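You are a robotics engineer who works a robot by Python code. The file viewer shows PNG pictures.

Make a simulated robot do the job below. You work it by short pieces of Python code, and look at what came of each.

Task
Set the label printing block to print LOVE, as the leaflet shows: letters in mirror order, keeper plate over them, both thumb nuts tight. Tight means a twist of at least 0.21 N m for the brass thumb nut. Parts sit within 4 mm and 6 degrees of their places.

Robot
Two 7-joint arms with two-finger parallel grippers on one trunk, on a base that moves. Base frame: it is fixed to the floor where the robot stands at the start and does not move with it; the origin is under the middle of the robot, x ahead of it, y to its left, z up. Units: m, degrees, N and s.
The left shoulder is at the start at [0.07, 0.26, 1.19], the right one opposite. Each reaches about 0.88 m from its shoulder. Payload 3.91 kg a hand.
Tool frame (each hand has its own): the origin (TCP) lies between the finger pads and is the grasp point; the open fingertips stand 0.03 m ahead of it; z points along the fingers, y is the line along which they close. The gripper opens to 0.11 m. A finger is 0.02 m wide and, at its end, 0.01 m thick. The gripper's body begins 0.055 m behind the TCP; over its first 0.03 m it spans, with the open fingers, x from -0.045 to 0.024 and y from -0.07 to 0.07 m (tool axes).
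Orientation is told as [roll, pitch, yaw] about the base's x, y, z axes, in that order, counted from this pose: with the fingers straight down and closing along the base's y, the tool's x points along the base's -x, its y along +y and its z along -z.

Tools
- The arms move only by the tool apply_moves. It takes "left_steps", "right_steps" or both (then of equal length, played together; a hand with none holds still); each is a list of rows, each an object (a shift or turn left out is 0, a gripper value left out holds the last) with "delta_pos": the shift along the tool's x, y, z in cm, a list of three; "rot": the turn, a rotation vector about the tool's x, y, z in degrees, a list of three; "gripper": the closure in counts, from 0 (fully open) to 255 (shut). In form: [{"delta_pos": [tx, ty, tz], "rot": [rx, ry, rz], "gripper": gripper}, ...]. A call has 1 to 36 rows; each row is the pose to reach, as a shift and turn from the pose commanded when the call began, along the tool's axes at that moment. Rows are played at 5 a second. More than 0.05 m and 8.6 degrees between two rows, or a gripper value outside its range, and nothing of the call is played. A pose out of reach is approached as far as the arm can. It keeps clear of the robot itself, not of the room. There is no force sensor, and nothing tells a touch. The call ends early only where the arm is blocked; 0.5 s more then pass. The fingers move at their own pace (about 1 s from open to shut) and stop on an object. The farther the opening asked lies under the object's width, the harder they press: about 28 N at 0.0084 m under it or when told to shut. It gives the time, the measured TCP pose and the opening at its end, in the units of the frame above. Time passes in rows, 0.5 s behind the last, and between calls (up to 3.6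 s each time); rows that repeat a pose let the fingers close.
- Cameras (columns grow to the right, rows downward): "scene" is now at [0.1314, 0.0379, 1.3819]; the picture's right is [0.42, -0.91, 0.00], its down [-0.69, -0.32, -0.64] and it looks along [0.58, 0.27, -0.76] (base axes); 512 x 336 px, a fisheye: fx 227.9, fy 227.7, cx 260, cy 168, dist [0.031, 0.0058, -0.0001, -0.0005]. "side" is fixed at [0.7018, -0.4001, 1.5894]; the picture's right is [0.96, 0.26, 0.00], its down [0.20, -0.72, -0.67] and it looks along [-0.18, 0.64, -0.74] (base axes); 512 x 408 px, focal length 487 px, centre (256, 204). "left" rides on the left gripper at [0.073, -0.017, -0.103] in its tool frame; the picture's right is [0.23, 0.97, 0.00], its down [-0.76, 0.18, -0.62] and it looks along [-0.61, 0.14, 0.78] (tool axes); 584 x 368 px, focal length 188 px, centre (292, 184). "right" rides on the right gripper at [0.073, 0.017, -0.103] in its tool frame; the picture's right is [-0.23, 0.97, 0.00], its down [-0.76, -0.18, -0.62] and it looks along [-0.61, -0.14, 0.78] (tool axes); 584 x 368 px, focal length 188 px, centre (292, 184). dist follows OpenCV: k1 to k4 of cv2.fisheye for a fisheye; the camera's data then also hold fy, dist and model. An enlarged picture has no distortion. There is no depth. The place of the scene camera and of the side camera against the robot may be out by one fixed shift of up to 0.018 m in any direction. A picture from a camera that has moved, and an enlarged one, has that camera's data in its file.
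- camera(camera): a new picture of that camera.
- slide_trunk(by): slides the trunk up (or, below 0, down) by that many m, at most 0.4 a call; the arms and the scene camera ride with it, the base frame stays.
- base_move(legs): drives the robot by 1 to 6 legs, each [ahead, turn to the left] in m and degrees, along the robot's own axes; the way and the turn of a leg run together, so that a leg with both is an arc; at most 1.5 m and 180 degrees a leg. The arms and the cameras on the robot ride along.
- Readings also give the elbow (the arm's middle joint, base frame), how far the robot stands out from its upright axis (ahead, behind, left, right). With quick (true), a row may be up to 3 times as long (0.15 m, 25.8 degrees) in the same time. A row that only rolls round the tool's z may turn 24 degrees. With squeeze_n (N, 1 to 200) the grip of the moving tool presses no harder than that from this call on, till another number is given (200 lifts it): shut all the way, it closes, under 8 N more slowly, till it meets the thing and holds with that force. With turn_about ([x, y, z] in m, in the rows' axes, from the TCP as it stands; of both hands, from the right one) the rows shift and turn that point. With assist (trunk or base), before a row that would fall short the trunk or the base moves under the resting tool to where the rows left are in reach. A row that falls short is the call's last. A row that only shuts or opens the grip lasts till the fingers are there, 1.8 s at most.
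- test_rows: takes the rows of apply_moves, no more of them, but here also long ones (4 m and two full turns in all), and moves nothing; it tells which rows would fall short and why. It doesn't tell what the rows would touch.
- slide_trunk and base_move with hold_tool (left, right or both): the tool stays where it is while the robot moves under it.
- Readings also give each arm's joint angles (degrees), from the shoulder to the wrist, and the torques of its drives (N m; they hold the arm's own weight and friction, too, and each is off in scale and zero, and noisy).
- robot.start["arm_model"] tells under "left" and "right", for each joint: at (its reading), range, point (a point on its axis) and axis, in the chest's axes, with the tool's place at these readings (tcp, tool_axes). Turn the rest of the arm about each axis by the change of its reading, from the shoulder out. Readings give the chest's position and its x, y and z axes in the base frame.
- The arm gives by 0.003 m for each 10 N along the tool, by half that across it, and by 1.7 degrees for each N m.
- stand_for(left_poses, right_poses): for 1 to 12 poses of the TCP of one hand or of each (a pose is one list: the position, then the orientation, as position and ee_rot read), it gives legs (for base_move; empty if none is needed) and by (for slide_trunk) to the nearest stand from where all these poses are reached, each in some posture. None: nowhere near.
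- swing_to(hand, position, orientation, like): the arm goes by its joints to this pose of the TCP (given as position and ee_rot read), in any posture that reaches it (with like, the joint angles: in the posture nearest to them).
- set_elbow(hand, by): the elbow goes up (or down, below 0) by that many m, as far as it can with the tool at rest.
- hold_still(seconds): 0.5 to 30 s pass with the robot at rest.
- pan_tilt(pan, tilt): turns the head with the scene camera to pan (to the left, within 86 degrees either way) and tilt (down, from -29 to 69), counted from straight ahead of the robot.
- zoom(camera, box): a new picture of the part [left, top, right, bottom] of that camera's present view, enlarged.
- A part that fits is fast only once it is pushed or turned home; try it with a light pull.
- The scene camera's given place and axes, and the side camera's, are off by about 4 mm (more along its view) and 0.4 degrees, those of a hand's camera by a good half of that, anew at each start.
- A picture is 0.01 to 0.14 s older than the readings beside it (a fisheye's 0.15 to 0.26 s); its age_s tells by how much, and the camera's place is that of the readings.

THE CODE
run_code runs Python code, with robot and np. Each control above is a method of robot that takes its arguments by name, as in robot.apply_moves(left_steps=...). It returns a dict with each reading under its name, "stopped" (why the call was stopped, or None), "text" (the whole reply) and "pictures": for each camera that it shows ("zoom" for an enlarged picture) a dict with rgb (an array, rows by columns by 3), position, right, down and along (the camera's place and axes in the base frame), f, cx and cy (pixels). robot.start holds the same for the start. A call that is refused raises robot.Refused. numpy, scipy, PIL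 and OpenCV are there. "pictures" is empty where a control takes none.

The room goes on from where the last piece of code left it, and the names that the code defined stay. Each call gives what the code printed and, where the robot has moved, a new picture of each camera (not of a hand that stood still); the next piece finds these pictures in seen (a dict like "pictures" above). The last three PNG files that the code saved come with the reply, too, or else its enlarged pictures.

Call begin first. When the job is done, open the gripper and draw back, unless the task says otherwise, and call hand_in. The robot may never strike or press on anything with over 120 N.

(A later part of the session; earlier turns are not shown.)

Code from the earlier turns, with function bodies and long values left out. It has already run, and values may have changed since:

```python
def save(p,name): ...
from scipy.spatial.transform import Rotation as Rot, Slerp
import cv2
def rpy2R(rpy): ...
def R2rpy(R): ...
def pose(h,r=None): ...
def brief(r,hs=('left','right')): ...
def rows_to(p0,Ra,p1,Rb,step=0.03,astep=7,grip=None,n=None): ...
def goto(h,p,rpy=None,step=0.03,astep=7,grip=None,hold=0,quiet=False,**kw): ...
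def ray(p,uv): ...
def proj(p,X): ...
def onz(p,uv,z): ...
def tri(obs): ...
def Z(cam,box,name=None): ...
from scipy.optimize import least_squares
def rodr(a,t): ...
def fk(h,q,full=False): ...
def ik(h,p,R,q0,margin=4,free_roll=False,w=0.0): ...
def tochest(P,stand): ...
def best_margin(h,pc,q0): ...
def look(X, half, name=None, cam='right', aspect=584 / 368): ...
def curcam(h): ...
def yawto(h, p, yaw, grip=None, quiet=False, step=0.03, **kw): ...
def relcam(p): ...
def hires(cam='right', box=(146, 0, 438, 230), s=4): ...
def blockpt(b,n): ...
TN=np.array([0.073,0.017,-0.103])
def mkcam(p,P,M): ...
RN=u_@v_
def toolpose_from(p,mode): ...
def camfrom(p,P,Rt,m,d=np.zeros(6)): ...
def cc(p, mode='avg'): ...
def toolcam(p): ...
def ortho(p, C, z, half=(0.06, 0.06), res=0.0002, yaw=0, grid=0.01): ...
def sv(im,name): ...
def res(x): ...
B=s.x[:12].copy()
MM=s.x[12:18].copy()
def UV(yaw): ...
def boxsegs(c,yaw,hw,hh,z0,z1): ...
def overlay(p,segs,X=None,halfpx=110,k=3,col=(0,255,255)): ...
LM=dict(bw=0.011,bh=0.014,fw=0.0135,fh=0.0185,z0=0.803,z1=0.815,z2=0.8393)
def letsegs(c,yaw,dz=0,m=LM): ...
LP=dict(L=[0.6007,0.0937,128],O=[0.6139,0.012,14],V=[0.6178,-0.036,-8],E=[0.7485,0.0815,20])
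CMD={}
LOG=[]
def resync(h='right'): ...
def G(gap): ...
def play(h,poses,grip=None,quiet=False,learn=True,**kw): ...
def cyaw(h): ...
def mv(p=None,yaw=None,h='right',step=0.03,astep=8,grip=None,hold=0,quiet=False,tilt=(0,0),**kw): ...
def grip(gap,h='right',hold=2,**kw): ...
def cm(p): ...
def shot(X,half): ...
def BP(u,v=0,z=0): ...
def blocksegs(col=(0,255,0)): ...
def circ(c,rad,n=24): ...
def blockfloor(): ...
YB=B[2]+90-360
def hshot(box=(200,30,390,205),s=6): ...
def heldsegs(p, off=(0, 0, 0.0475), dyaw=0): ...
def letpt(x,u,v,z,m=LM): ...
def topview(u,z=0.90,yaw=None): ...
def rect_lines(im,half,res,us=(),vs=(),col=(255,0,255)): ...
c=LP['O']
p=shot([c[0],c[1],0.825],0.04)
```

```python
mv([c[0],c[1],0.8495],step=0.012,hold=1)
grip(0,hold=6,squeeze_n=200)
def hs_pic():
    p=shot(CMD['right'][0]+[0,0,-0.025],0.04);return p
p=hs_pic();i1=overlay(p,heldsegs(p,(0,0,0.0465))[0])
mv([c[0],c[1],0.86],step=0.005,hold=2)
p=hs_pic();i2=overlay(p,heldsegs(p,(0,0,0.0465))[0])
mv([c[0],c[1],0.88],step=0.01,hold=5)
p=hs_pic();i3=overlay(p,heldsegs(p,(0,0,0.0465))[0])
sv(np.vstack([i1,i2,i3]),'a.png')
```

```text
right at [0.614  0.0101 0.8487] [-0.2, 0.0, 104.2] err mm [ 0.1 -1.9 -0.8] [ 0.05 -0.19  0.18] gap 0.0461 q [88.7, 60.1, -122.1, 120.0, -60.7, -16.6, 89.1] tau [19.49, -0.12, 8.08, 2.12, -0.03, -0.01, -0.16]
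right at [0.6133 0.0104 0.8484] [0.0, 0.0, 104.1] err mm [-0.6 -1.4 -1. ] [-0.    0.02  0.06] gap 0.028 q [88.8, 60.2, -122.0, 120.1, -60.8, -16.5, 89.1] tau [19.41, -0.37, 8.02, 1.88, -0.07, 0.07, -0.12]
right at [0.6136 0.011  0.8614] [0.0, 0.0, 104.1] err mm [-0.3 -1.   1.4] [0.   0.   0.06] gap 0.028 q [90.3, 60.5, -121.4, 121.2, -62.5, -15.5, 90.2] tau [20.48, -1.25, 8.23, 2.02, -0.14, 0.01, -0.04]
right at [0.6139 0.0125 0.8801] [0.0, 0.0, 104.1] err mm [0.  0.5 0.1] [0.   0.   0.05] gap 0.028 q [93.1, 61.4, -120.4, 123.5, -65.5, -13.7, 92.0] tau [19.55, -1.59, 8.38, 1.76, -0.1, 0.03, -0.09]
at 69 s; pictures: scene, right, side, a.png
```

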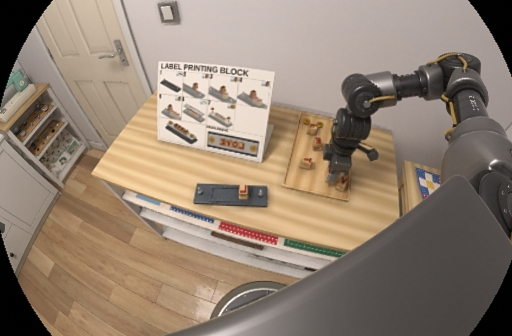

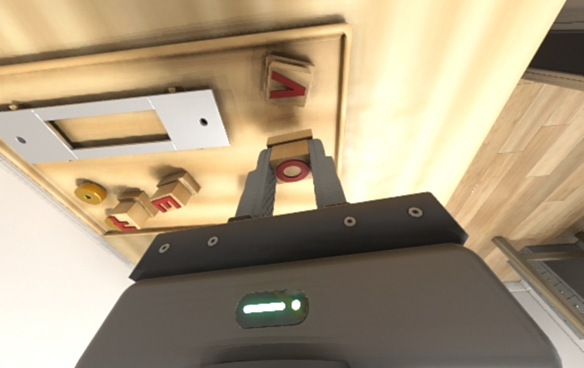

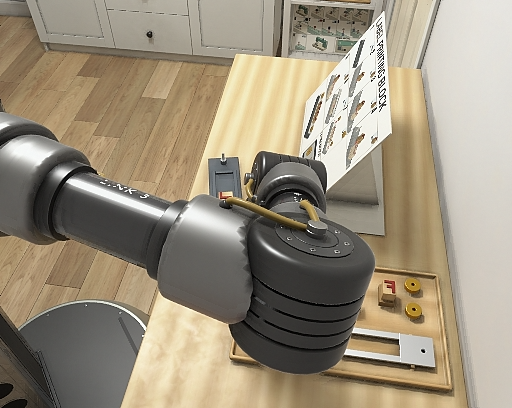

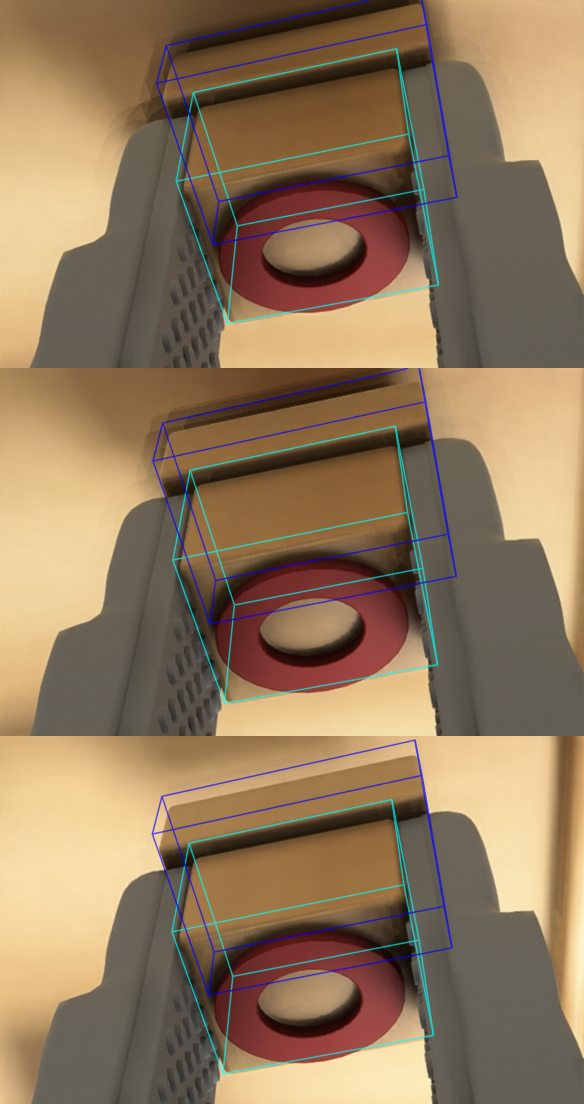

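```python
def toolof(p):
    M=np.array([p['right'],p['down'],p['along']]).T;Rt=M@(Rot.from_rotvec(MM[3:],degrees=True).as_matrix()@RN).T
    return p['position']-Rt@(TN+MM[:3]/1000),Rt
def edge_pts(p,P0,D,Ns,half=0.003,res=0.00005):
    # P0: points on the model edge; D: outward unit; returns outward offsets of the dark->bright step
    t=np.arange(-half,half,res);X=P0[:,None,:]+t[None,:,None]*D
    uv=(proj(p,X)-0.5).astype(np.float32);H,W=p['rgb'].shape[:2]
    ok=(uv[...,0].min(1)>1)&(uv[...,0].max(1)<W-2)&(uv[...,1].min(1)>1)&(uv[...,1].max(1)<H-2)
    im=cv2.remap(p['rgb'],uv[...,0],uv[...,1],cv2.INTER_LINEAR).astype(float)
    g=im[...,0]-im[...,2]*0.8
    g=cv2.GaussianBlur(g,(0,0),2,sigmaY=0.01);d=np.gradient(g,axis=1);k=d.argmax(1)
    ok&=(d.max(1)>2.0)&(g[:,:15].mean(1)<25)&(g[:,-15:].mean(1)>40)
    return t[k],ok
def blockfit(p,verbose=True):
    U,V=UV(B[2]);us=np.linspace(-0.108,0.108,217);vs=np.linspace(-0.03,0.03,41);A=[];b=[]
    for sg in(1,-1):
        o,ok=edge_pts(p,np.array([BP(u,sg*B[4],B[5]) for u in us]),V*sg,0)
        for u,oo in zip(us[ok],o[ok]): A.append([0,sg,sg*u,1]);b.append(oo)
    n1=len(b)
    for sg in(1,-1):
        o,ok=edge_pts(p,np.array([BP(sg*B[3],v,B[5]) for v in vs]),U*sg,0)
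        for v,oo in zip(vs[ok],o[ok]): A.append([sg,0,-sg*v,1]);b.append(oo)
    A=np.array(A,float);b=np.array(b)
    s=least_squares(lambda x:np.r_[(A@x-b),x[0]*0.01]/0.0001,np.zeros(4),loss='cauchy')
    du,dv,th,w=s.x;P,Rt=toolof(p);d=P-BP(0)
    tu,tv=d@U,d@V;tu2=tu-du;tv2=tv-dv-th*tu;yaw=R2rpy(Rt)[2]-B[2]-np.degrees(th)
    if verbose: print(f'block seen off by du {du*1e3:.2f} dv {dv*1e3:.2f} yaw {np.degrees(th):.2f} width {w*1e3:.2f} n {n1},{len(b)-n1} inl {(abs(s.fun)<2).sum()} | tool on block u {tu2*1e3:.2f} v {tv2*1e3:.2f} yaw {yaw:.2f} z {P[2]:.4f} rp {R2rpy(Rt)[:2]}')
    return tu2,tv2,yaw,P[2]
mv([c[0],c[1],0.93],step=0.02,quiet=True)
mv(BP(0.012,0,0.93),YB)
mv(BP(0.012,0,0.90),step=0.015,hold=1)
p=hshot(box=(215,0,330,200));blockfit(p)
sv(overlay(p,blocksegs()+heldsegs(p,(0,0,0.0455))[0]),'a.png')
```

```text
right at [0.4611 0.2664 0.931 ] [0.2, -0.2, 109.9] err mm [ 1.6 -2.1  1. ] [ 0.12  0.26 -0.26] gap 0.028 q [94.5, 15.0, -110.1, 108.2, -70.3, -1.6, 119.7] tau [28.41, -1.6, 10.34, 0.83, 0.04, -0.01, -0.07]
right at [0.4594 0.2679 0.9006] [-0.2, -0.2, 110.0] err mm [-0.1 -0.6  0.6] [ 0.26 -0.12 -0.13] gap 0.028 q [91.0, 14.1, -111.6, 105.6, -69.0, -4.9, 118.0] tau [29.51, -0.64, 10.14, 0.82, -0.01, 0.01, -0.09]
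block seen off by du -0.30 dv -0.03 yaw 0.09 width 0.52 n 168,7 inl 176 | tool on block u 12.13 v 0.24 yaw 89.79 z 0.9005 rp [-0.1446 -0.1348]
at 74 s; pictures: scene, right, side, a.png
```

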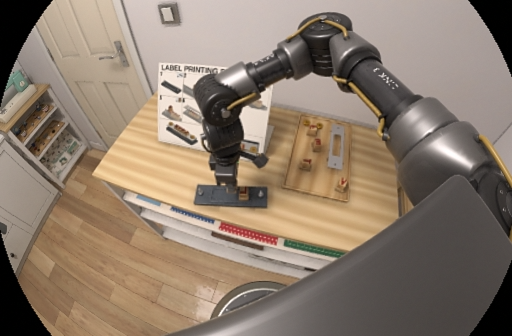

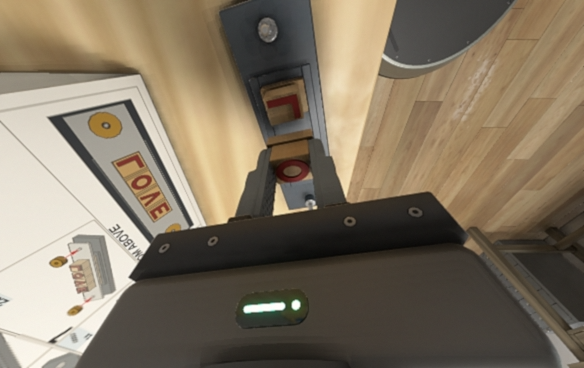

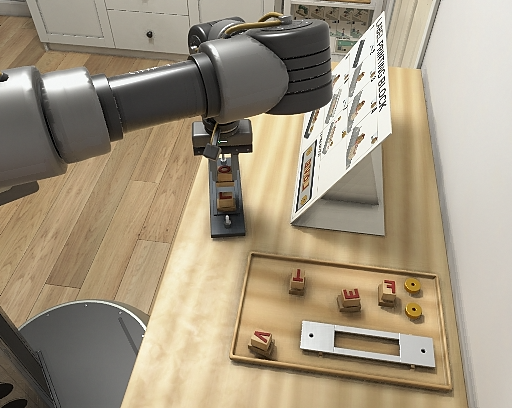

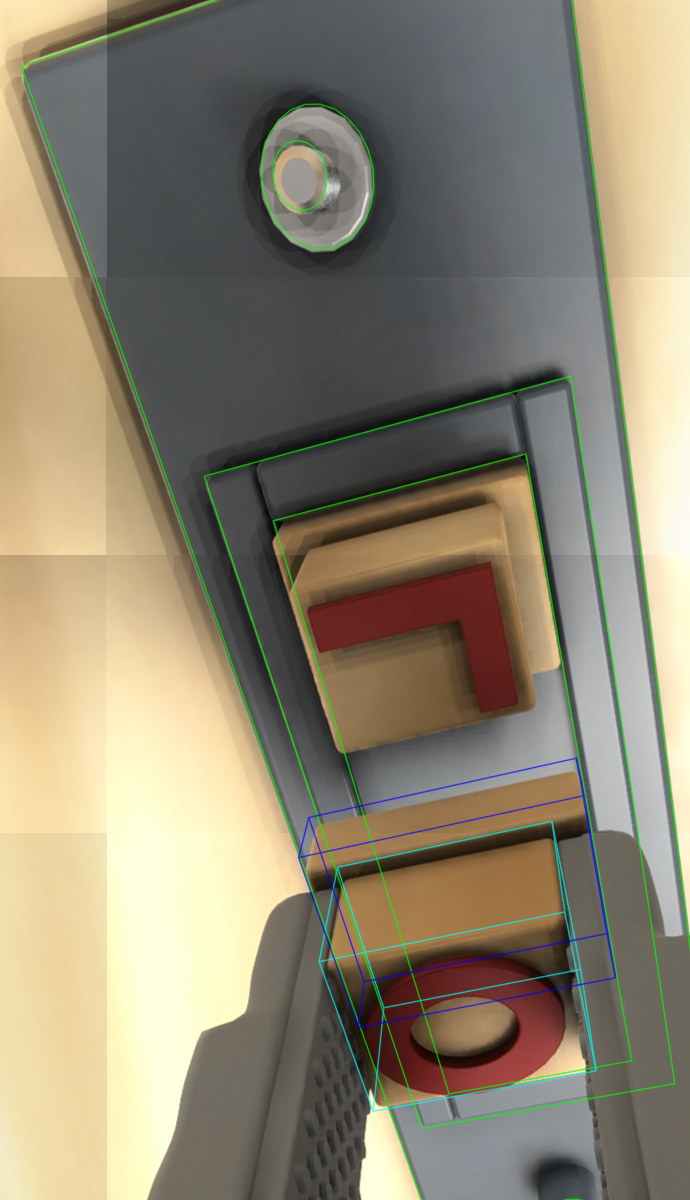

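```python
mv(BP(0.012,0,0.8635),step=0.008,hold=2)
p=hshot(box=(215,0,330,200));blockfit(p)
sv(overlay(p,blocksegs()+heldsegs(p,(0,0,0.0445))[0]),'a.png')
zz2=Z('scene',[205,165,265,215],'b.png')
```

```text
right at [0.4615 0.2689 0.8646] [-0.3, -0.2, 110.0] err mm [2.  0.4 1.1] [ 0.29 -0.21 -0.12] gap 0.028 q [86.7, 13.5, -113.3, 101.7, -66.9, -8.1, 114.8] tau [29.36, -0.33, 9.51, 1.19, -0.07, 0.02, -0.05]
block seen off by du 0.00 dv -0.17 yaw 0.12 width 0.71 n 105,0 inl 105 | tool on block u 11.97 v 1.44 yaw 89.76 z 0.8639 rp [-0.1858 -0.1149]
at 75 s; pictures: scene, right, side, a.png, b.png
```

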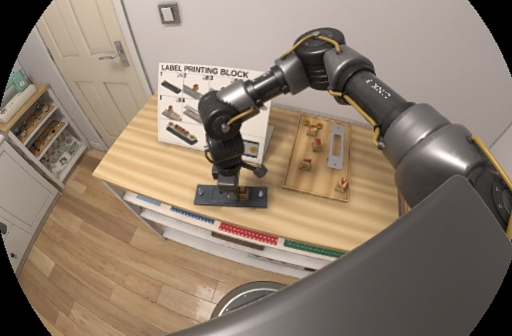

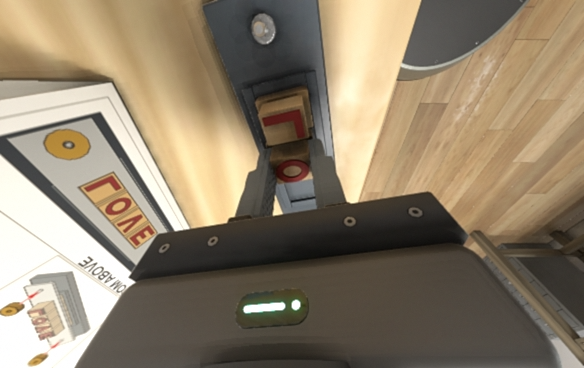

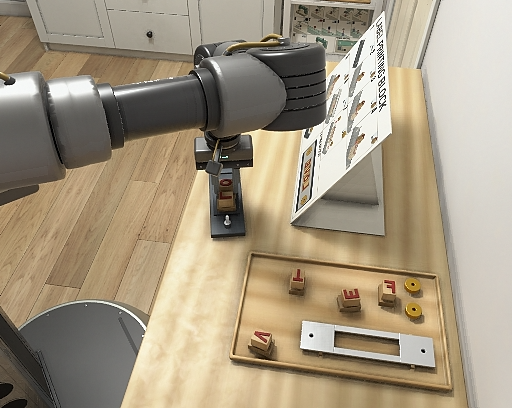

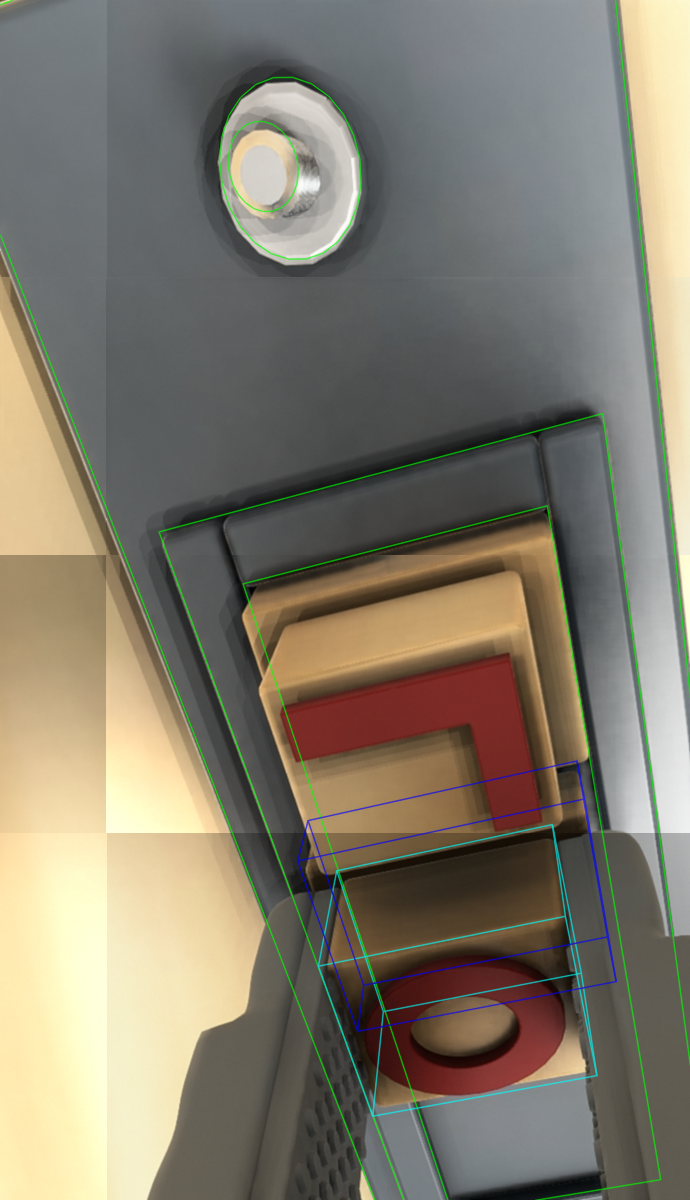

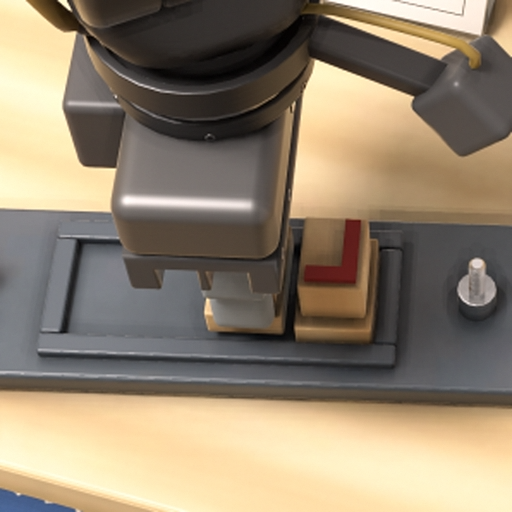

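```python
def rel(du=0,dv=0,dz=0,dyaw=0,hold=2,step=0.004,**kw):
    U,V=UV(B[2]);return mv(CMD['right'][0]+du*U+dv*V+[0,0,dz],cyaw('right')+dyaw,step=step,hold=hold,learn=False,**kw)
def meas(box=(205,0,345,135),s=4):
    p=hshot(box=box,s=s);return p,blockfit(p)
def servo_v(v0=0,n=4):
    for i in range(n):
        p,(u,v,yw,z)=meas()
        if abs(v-v0)<0.00025: break
        rel(dv=-(v-v0)*0.9,dyaw=(90-yw) if abs(90-yw)>0.15 else 0,quiet=True)
    return p
p=servo_v()
for k in range(2):
    rel(dz=-0.0025);meas()
```

```text
block seen off by du 0.00 dv -0.15 yaw 0.13 width 0.68 n 131,0 inl 132 | tool on block u 11.97 v 1.42 yaw 89.76 z 0.8639 rp [-0.1858 -0.1149]
block seen off by du 0.00 dv -0.66 yaw 0.04 width 0.60 n 133,0 inl 134 | tool on block u 11.40 v -0.37 yaw 90.29 z 0.8633 rp [-0.131  -0.1333]
block seen off by du 0.00 dv -0.42 yaw 0.04 width 0.39 n 128,0 inl 128 | tool on block u 11.87 v -0.22 yaw 89.78 z 0.8631 rp [-0.0661 -0.1752]
right at [0.4597 0.2699 0.8606] [-0.1, -0.3, 110.0] err mm [ 0.9  1.7 -0.5] [ 0.32  0.01 -0.06] gap 0.028 q [86.3, 13.2, -113.3, 101.5, -66.8, -8.4, 114.8] tau [29.53, -1.16, 9.86, 1.51, -0.09, 0.03, -0.04]
block seen off by du 0.00 dv -0.23 yaw 0.04 width 0.56 n 129,0 inl 130 | tool on block u 11.00 v -0.17 yaw 89.80 z 0.8605 rp [-0.0921 -0.1471]
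right at [0.4591 0.2689 0.8587] [-0.2, -0.2, 110.0] err mm [0.3 0.7 0.1] [ 0.26 -0.12 -0.06] gap 0.028 q [87.3, 12.9, -114.7, 101.9, -65.7, -7.9, 115.4] tau [27.94, -0.41, 9.55, 0.65, 0.01, 0.09, -0.14]
block seen off by du 0.00 dv -0.24 yaw 0.09 width 0.58 n 126,0 inl 127 | tool on block u 11.61 v -0.39 yaw 89.80 z 0.8584 rp [-0.1638 -0.0948]
at 79 s; pictures: scene, right, side, 180_zoom.png, 182_zoom.png, 183_zoom.png
```

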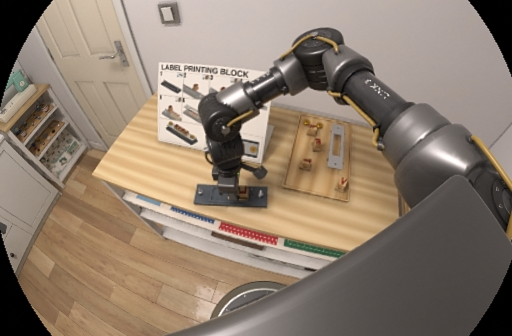

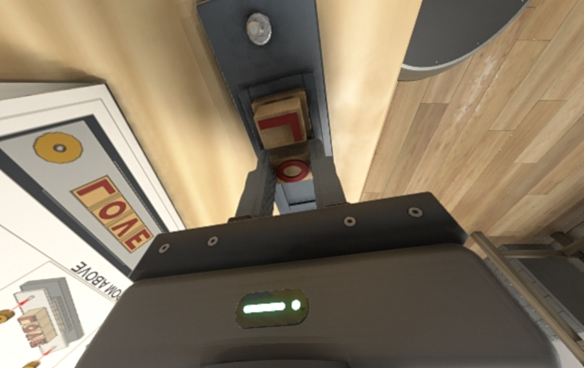

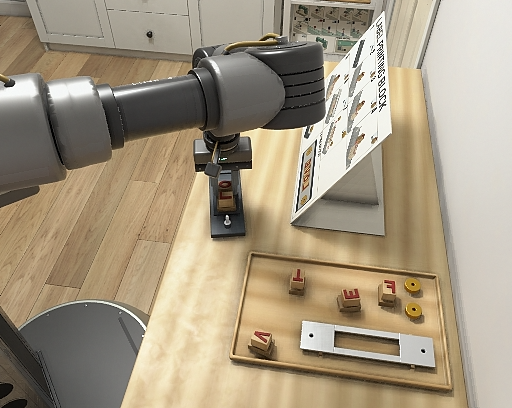

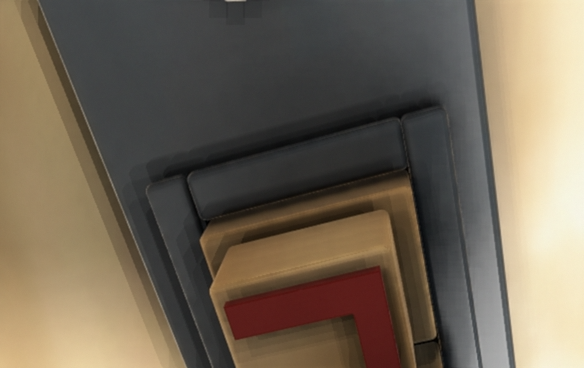

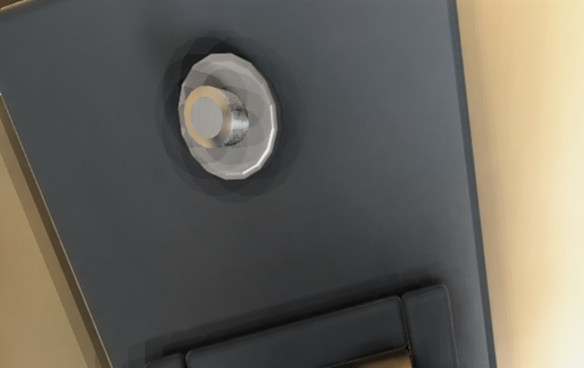

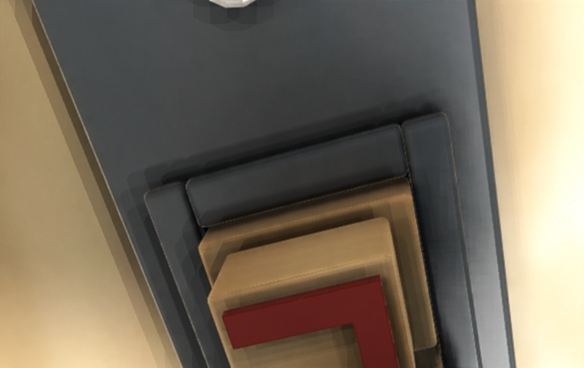

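```python
rel(dz=-0.0025);meas()
for k in range(2):
    rel(du=0.0017);p,_=meas()
zz2=Z('scene',[205,165,265,215],'b.png')
p=hshot(box=(215,60,330,200));sv(overlay(p,blocksegs()),'a.png')
```

```text
right at [0.4591 0.2689 0.8586] [-0.2, -0.2, 109.9] err mm [0.3 0.7 2.5] [ 0.26 -0.12 -0.16] gap 0.028 q [87.2, 12.9, -114.6, 101.7, -65.7, -7.9, 115.3] tau [25.8, -0.8, 7.9, 0.92, 0.11, -0.05, -0.06]
block seen off by du 0.00 dv -0.36 yaw 0.06 width 0.39 n 124,0 inl 125 | tool on block u 11.61 v -0.23 yaw 89.78 z 0.8575 rp [-0.1699 -0.0938]
right at [0.4592 0.2687 0.8586] [-0.3, -0.4, 109.9] err mm [-0.2  2.1  2.5] [ 0.48 -0.15 -0.16] gap 0.028 q [87.2, 13.1, -114.6, 102.0, -65.6, -8.1, 115.3] tau [23.9, -0.12, 6.2, 0.75, -0.42, 0.36, -0.15]
block seen off by du 0.00 dv -0.36 yaw 0.03 width 0.41 n 126,0 inl 126 | tool on block u 12.55 v -0.26 yaw 89.80 z 0.8576 rp [-0.1922 -0.229 ]
right at [0.4588 0.2656 0.8589] [-0.2, -0.4, 109.9] err mm [-1.2  0.6  2.8] [ 0.44 -0.05 -0.16] gap 0.028 q [87.2, 13.4, -114.6, 102.4, -65.6, -8.2, 115.3] tau [26.07, -0.1, 6.75, 1.09, -0.43, 0.24, -0.07]
block seen off by du 0.00 dv -0.40 yaw 0.01 width 0.43 n 122,0 inl 123 | tool on block u 14.10 v -0.43 yaw 89.80 z 0.8577 rp [-0.1688 -0.2276]
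at 81 s; pictures: scene, side, b.png, a.png
```

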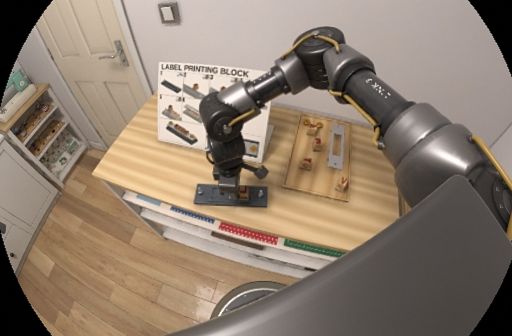

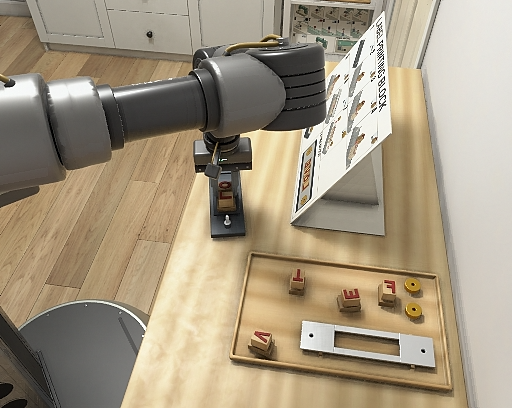

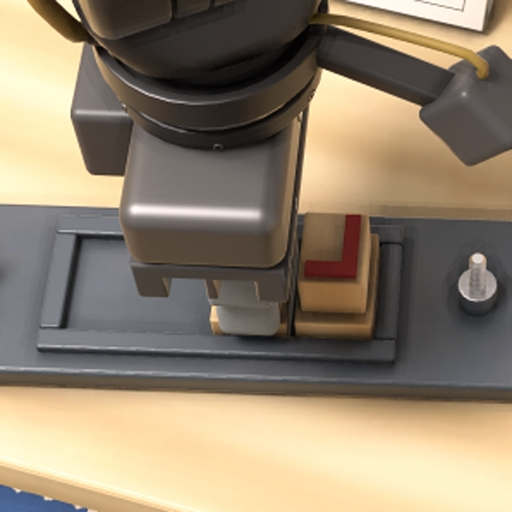

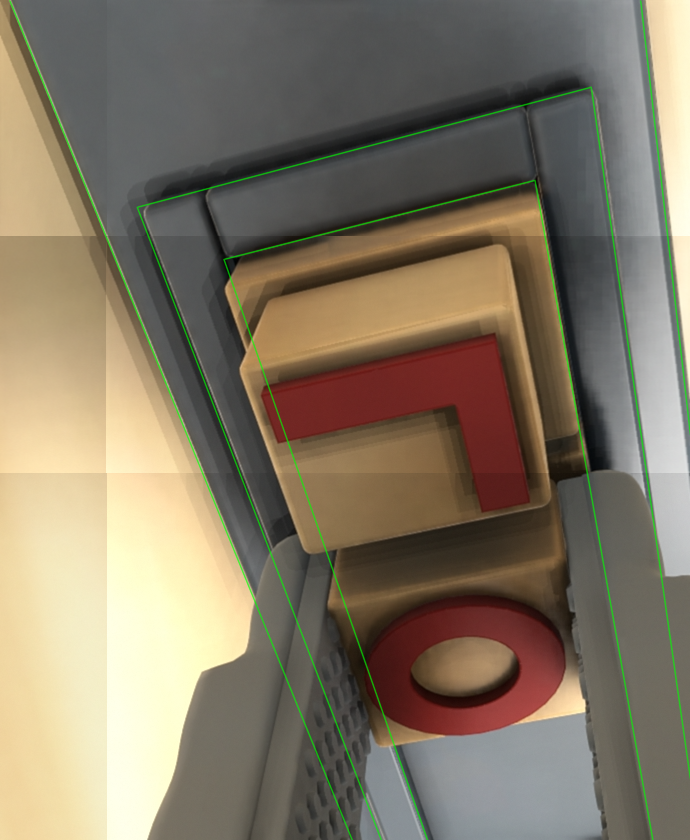

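```python
rel(dz=0.0028);meas()
for k in range(3):
    rel(du=0.001);p,_=meas()
    print('cmd u',(CMD['right'][0]-BP(0))@UV(B[2])[0])
zz2=Z('scene',[205,165,265,215],'b.png')
p=hshot(box=(215,60,330,200));sv(overlay(p,blocksegs()),'a.png')
```

```text
right at [0.4596 0.2651 0.8595] [0.0, -0.1, 109.9] err mm [-0.4  0.1  0.6] [ 0.09  0.03 -0.16] gap 0.028 q [87.3, 13.5, -114.5, 102.6, -65.8, -8.1, 115.5] tau [29.26, -0.73, 9.57, 1.24, -0.1, 0.14, -0.13]
block seen off by du -0.76 dv -0.16 yaw 0.03 width 0.53 n 127,4 inl 132 | tool on block u 15.87 v -0.35 yaw 89.78 z 0.8589 rp [-0.0419 -0.1024]
right at [0.4611 0.2643 0.8589] [-0.1, -0.1, 110.0] err mm [ 0.8  0.2 -0. ] [ 0.13 -0.06 -0.06] gap 0.028 q [87.3, 13.6, -114.5, 102.7, -65.8, -8.2, 115.5] tau [28.59, -0.83, 9.57, 1.02, -0.11, 0.1, -0.11]
block seen off by du -0.31 dv 0.11 yaw 0.07 width 0.54 n 126,7 inl 133 | tool on block u 16.49 v -0.37 yaw 89.79 z 0.8590 rp [-0.1188 -0.0915]
cmd u 0.01643344285613677
right at [0.4612 0.264  0.8588] [0.0, -0.1, 110.0] err mm [ 0.5  0.8 -0.1] [ 0.09  0.03 -0.06] gap 0.028 q [87.2, 13.7, -114.5, 102.8, -65.7, -8.3, 115.4] tau [28.41, -0.16, 8.83, 1.04, -0.37, 0.18, -0.11]
block seen off by du -0.02 dv 0.07 yaw 0.06 width 0.55 n 127,8 inl 135 | tool on block u 16.74 v -0.33 yaw 89.81 z 0.8589 rp [-0.0822 -0.1143]
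cmd u 0.017433442856136756
right at [0.4607 0.264  0.8594] [-0.1, -0.4, 110.2] err mm [-0.3  1.8  0.5] [0.41 0.04 0.14] gap 0.028 q [87.2, 13.9, -114.5, 103.1, -65.6, -8.4, 115.3] tau [28.39, -0.05, 6.92, 1.25, -0.99, 0.56, -0.1]
block seen off by du -0.21 dv -0.43 yaw 0.08 width 0.49 n 125,8 inl 134 | tool on block u 17.01 v -0.34 yaw 89.90 z 0.8588 rp [-0.0855 -0.2676]
cmd u 0.018433442856136743
at 84 s; pictures: scene, side, b.png, a.png
```

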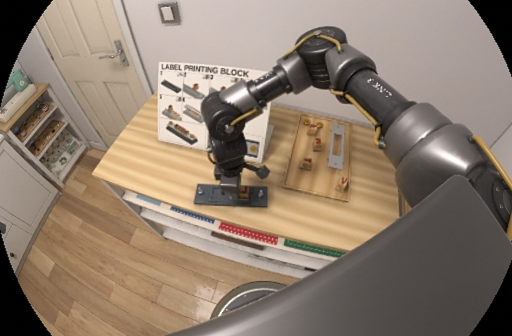

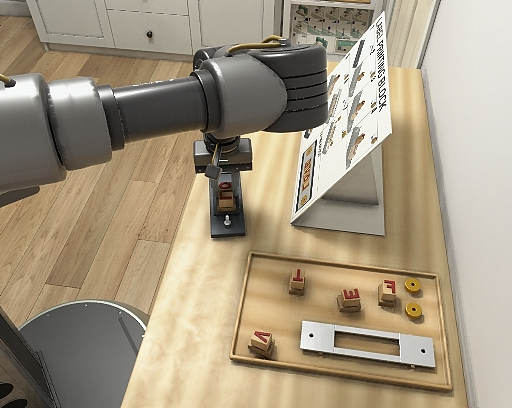

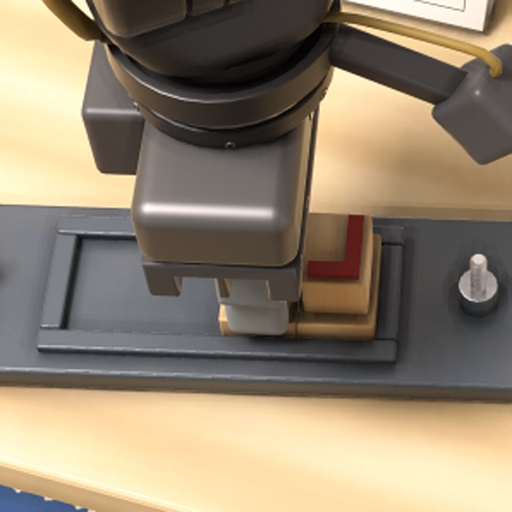

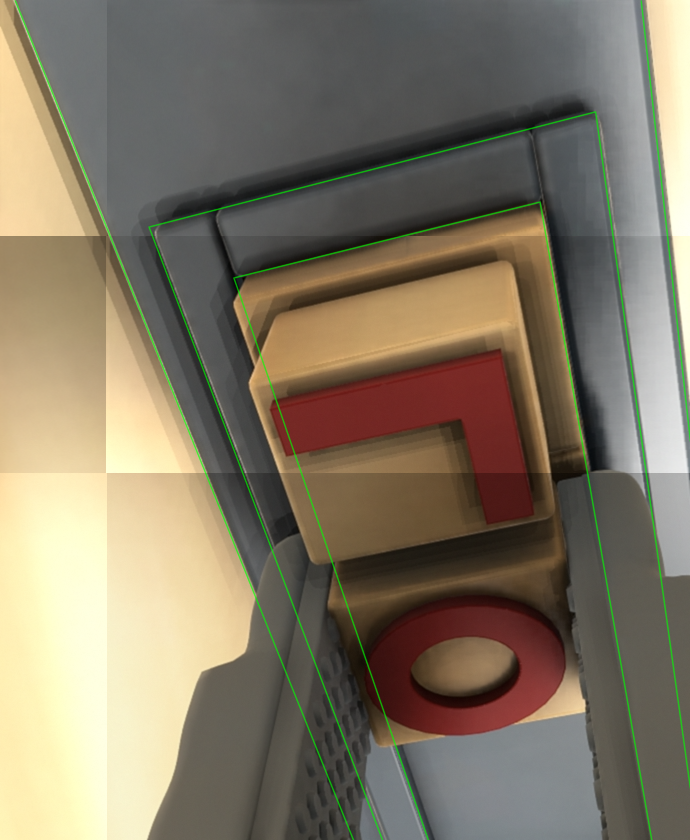

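```python
rel(du=-0.0015)
grip(0.044,hold=3,learn=False)
rel(dz=0.04,step=0.012)
pO=topview(0.02,0.895)
blockfit(pO)
sv(ortho(pO,BP(0.02),0.8225,half=(0.05,0.03),res=0.0001,yaw=B[2])[0],'a.png')
```

```text
right at [0.4606 0.2642 0.8592] [-0.2, 0.0, 110.1] err mm [0.1 0.6 0.3] [ 0.07 -0.19  0.04] gap 0.028 q [87.2, 13.7, -114.5, 102.8, -65.8, -8.2, 115.3] tau [28.02, -0.47, 8.01, 0.8, -0.63, 0.32, -0.06]
right at [0.4604 0.2622 0.8587] [-0.1, 0.0, 110.1] err mm [-0.1 -1.4 -0.2] [ 0.03 -0.09  0.04] gap 0.044 q [87.2, 13.7, -114.6, 102.8, -65.9, -8.2, 115.3] tau [29.4, -1.38, 9.5, 1.19, -0.14, 0.05, -0.1]
right at [0.4601 0.2631 0.8982] [-0.1, 0.0, 110.1] err mm [-0.4 -0.5 -0.7] [ 0.03 -0.09  0.04] gap 0.044 q [91.2, 14.5, -111.8, 106.6, -68.9, -5.1, 118.3] tau [28.16, -1.11, 9.37, 0.48, -0.12, 0.01, -0.12]
block seen off by du 0.00 dv -0.61 yaw -0.03 width 0.12 n 88,0 inl 89 | tool on block u -54.08 v 18.35 yaw 90.00 z 0.8951 rp [ 0.0045 -0.0015]
at 88 s; pictures: scene, right, side, a.png
```

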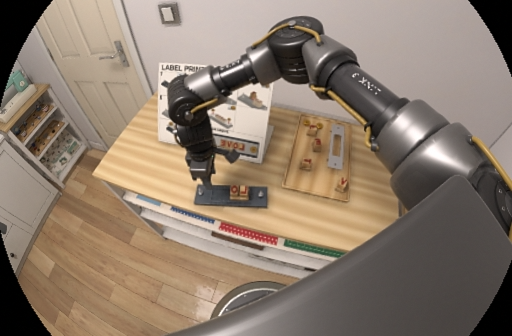

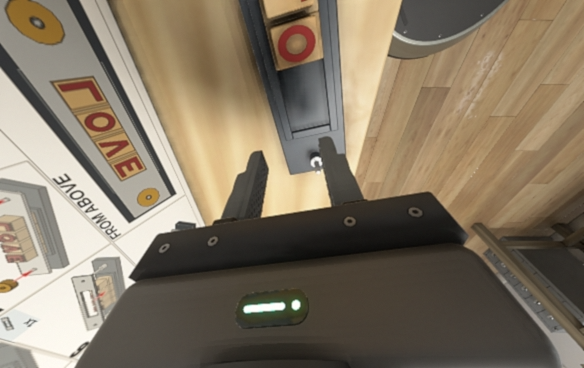

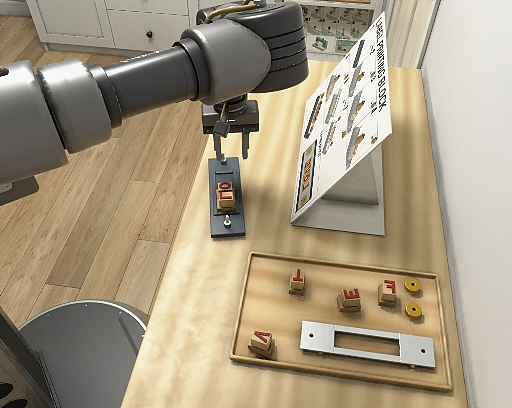

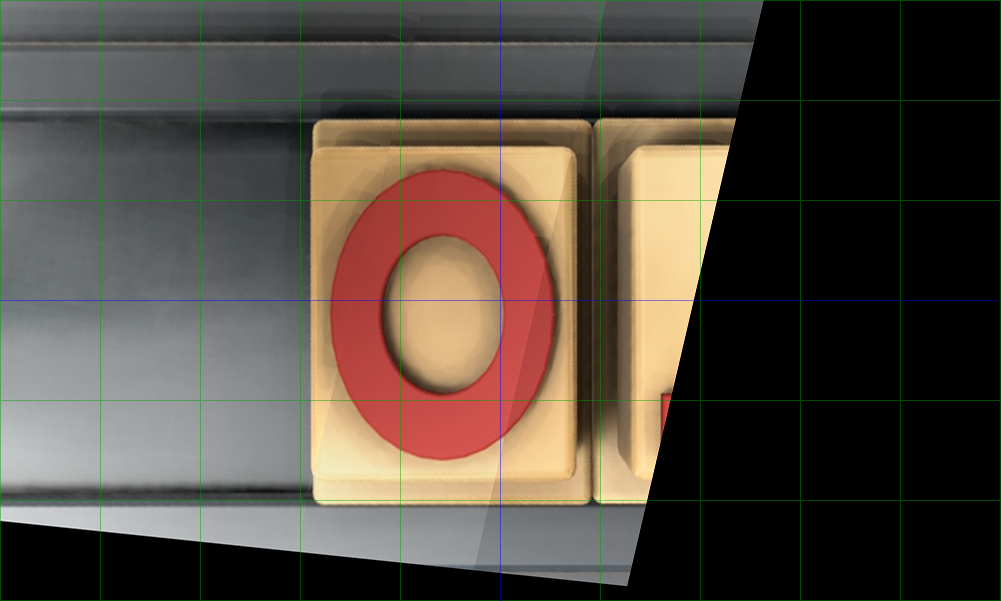

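```python
LP['V']=[0.6185,-0.0355,-9];c=LP['V']
mv(CMD['right'][0]+[0,0,0.03],quiet=True)
mv([c[0],c[1],0.925],c[2]+90-360,grip=G(0.046))
mv([c[0],c[1],0.882],hold=1)
p=shot([c[0],c[1],0.825],0.04);sv(overlay(p,letsegs(c,c[2])),'a.png')
sv(ortho(p,c,0.8415,half=(0.025,0.025),res=0.0001,yaw=c[2])[0],'b.png')
```

```text
right at [ 0.6186 -0.0334  0.9259] [0.2, -0.3, 81.3] err mm [0.1 2.1 0.9] [0.33 0.15 0.3 ] gap 0.0462 q [95.9, 71.4, -116.0, 129.1, -72.4, -11.3, 111.6] tau [15.39, -2.58, 8.51, 1.47, -0.15, 0.0, -0.08]
right at [ 0.6187 -0.0353  0.8828] [-0.2, 0.0, 81.0] err mm [0.2 0.2 0.8] [-0.03 -0.2  -0.03] gap 0.0462 q [88.8, 69.7, -117.3, 124.6, -66.4, -16.0, 108.0] tau [15.98, -0.27, 8.2, 1.25, -0.03, 0.0, -0.11]
at 93 s; pictures: scene, right, side, a.png, b.png
```

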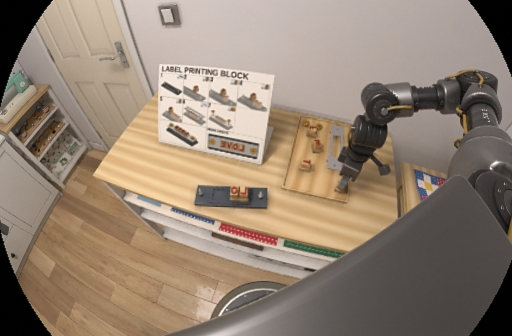

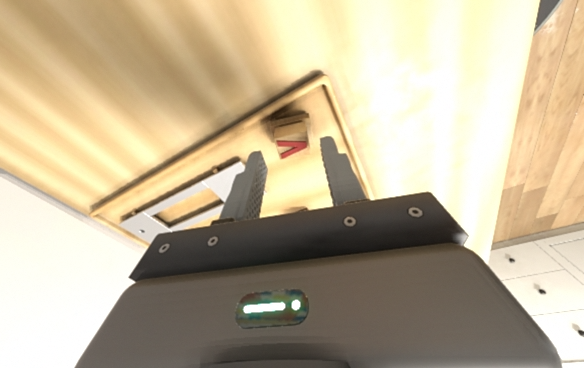

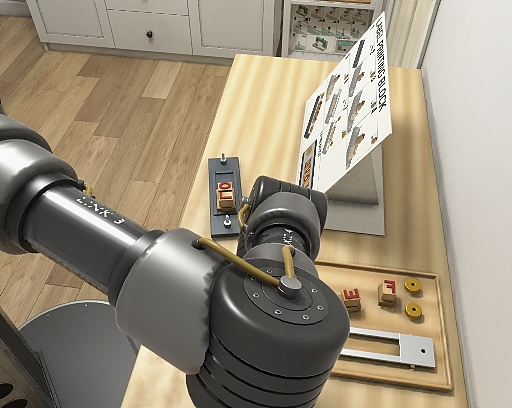

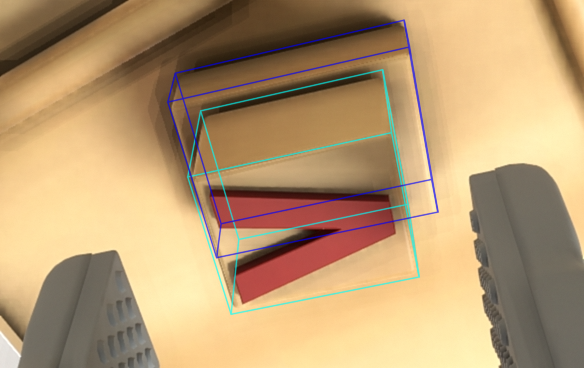

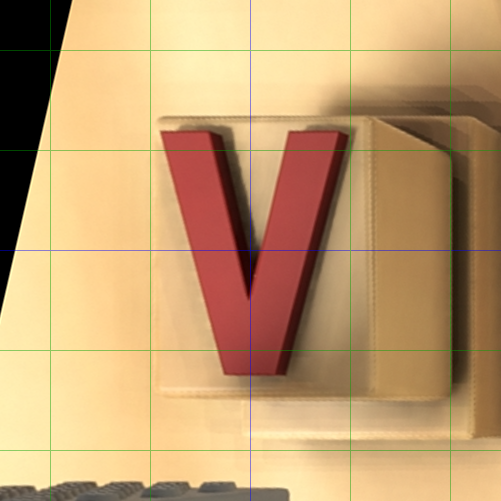

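```python
mv([c[0],c[1],0.8495],step=0.012,hold=1)
grip(0,hold=6)
mv([c[0],c[1],0.86],step=0.005,hold=1,quiet=True)
mv([c[0],c[1],0.93],step=0.015,hold=1)
p=hs_pic();sv(overlay(p,heldsegs(p,(0,0,0.0465))[0]),'b.png')
mv(BP(-0.0155,0,0.93),YB)
mv(BP(-0.0155,0,0.90),step=0.015,hold=1)
p=hshot(box=(215,0,330,200));blockfit(p)
sv(overlay(p,blocksegs()+heldsegs(p,(0,0,0.0465))[0]),'a.png')
```

```text
right at [ 0.6186 -0.0364  0.8487] [-0.1, 0.1, 81.0] err mm [ 0.1 -0.9 -0.8] [-0.11 -0.08 -0.03] gap 0.0462 q [83.4, 68.1, -117.9, 120.5, -61.1, -18.7, 104.6] tau [16.76, 1.08, 8.3, 2.09, -0.04, 0.04, -0.13]
right at [ 0.6187 -0.0362  0.8488] [-0.1, 0.1, 80.9] err mm [ 0.2 -0.6 -0.6] [-0.1  -0.07 -0.12] gap 0.0279 q [83.4, 68.1, -117.9, 120.5, -61.1, -18.7, 104.6] tau [16.47, 1.1, 8.01, 1.97, -0.05, 0.05, -0.12]
right at [ 0.6183 -0.0348  0.9307] [-0.2, 0.1, 80.9] err mm [-0.2  0.7  0.7] [-0.13 -0.18 -0.11] gap 0.0279 q [94.2, 71.8, -112.4, 129.5, -74.9, -10.6, 112.5] tau [15.27, -2.4, 8.7, 1.29, -0.12, 0.14, -0.07]
right at [0.4503 0.2936 0.9328] [0.0, 0.2, 110.2] err mm [ 0.3 -0.7  2.8] [-0.19 -0.07  0.04] gap 0.0279 q [89.3, 11.8, -102.6, 101.0, -77.7, -3.1, 116.3] tau [29.53, -0.99, 10.98, 0.62, 0.04, 0.06, -0.07]
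right at [0.4521 0.295  0.9003] [0.0, 0.3, 110.2] err mm [2.1 0.7 0.3] [-0.28 -0.1   0.04] gap 0.0279 q [85.8, 11.4, -104.3, 98.2, -75.7, -6.1, 113.9] tau [29.81, -1.14, 10.59, 1.29, -0.02, 0.05, -0.02]
block seen off by du 0.36 dv -0.53 yaw 0.03 width 0.54 n 160,9 inl 169 | tool on block u -16.16 v 1.62 yaw 89.99 z 0.9002 rp [-0.0035  0.1735]
at 103 s; pictures: scene, right, side, b.png, a.png
```

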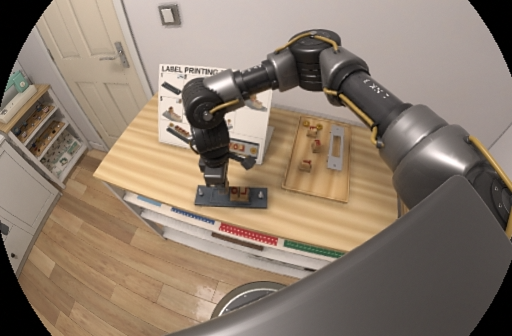

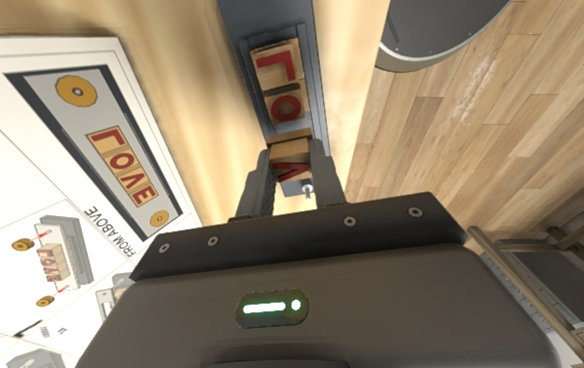

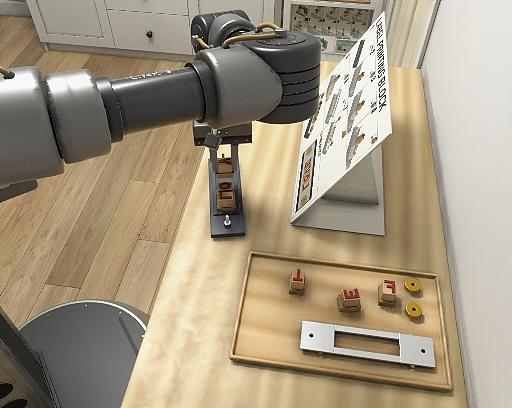

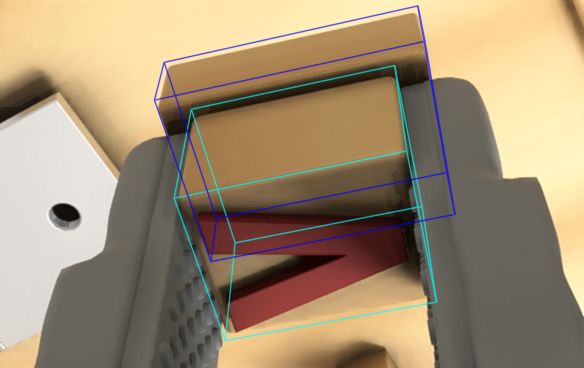

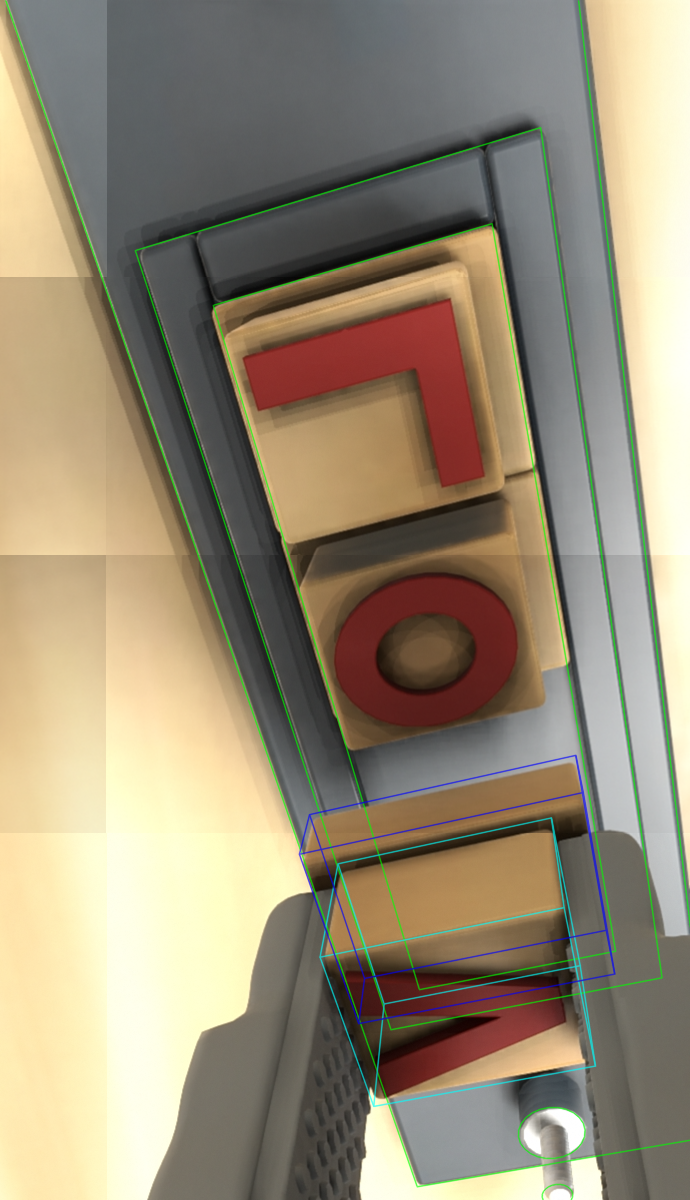

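```python
mv(BP(-0.0148,-0.0008,0.8672),step=0.008,hold=2,learn=False)
p=servo_v(-0.0002)
for k in range(3):
    rel(dz=-0.0025);p,_=meas()
zz2=Z('scene',[195,165,255,215],'b.png')
p=hshot(box=(215,60,330,200));sv(overlay(p,blocksegs()),'a.png')
```

```text
right at [0.4484 0.2937 0.8669] [0.0, 0.2, 110.2] err mm [-1.1  0.3 -0.3] [-0.19 -0.07  0.03] gap 0.0279 q [85.2, 9.7, -111.3, 95.9, -68.5, -6.9, 113.1] tau [28.98, -1.45, 9.93, 0.71, -0.07, 0.03, -0.02]
block seen off by du 0.00 dv -0.82 yaw 0.01 width 0.43 n 134,0 inl 135 | tool on block u -15.43 v -0.83 yaw 90.04 z 0.8669 rp [-0.006  0.08 ]
block seen off by du 0.00 dv 0.20 yaw 0.00 width 0.57 n 134,0 inl 135 | tool on block u -16.02 v -0.06 yaw 90.03 z 0.8671 rp [-0.0274  0.0843]
right at [0.4485 0.2944 0.8632] [0.0, 0.2, 110.2] err mm [-1.6  0.8 -1.5] [-0.19 -0.07  0.03] gap 0.0279 q [85.0, 9.6, -111.5, 95.4, -68.3, -7.0, 112.7] tau [30.02, -1.01, 9.75, 0.99, -0.08, 0.06, -0.07]
block seen off by du 0.00 dv -0.83 yaw 0.03 width 0.38 n 128,0 inl 129 | tool on block u -15.68 v 0.40 yaw 90.01 z 0.8637 rp [-0.0116  0.0901]
right at [0.4489 0.2941 0.8618] [0.0, 0.2, 110.2] err mm [-1.2  0.5 -0.4] [-0.19 -0.07  0.03] gap 0.0279 q [84.7, 9.7, -111.6, 95.4, -68.2, -7.2, 112.7] tau [28.9, -1.47, 10.18, 0.68, -0.01, 0.17, -0.15]
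block seen off by du 0.00 dv 0.15 yaw -0.03 width 0.47 n 130,0 inl 131 | tool on block u -15.36 v -0.55 yaw 90.02 z 0.8620 rp [-0.0241  0.0715]
right at [0.4483 0.294  0.8588] [0.0, 0.2, 110.2] err mm [-1.8  0.4 -0.9] [-0.19 -0.07  0.03] gap 0.0279 q [84.4, 9.6, -111.7, 95.0, -68.0, -7.4, 112.4] tau [30.06, -1.17, 10.06, 1.15, -0.15, 0.08, -0.06]
block seen off by du 0.00 dv -0.31 yaw 0.04 width 0.44 n 129,0 inl 130 | tool on block u -15.25 v -0.55 yaw 90.01 z 0.8594 rp [-0.0104  0.1027]
at 107 s; pictures: scene, right, side, b.png, a.png
```

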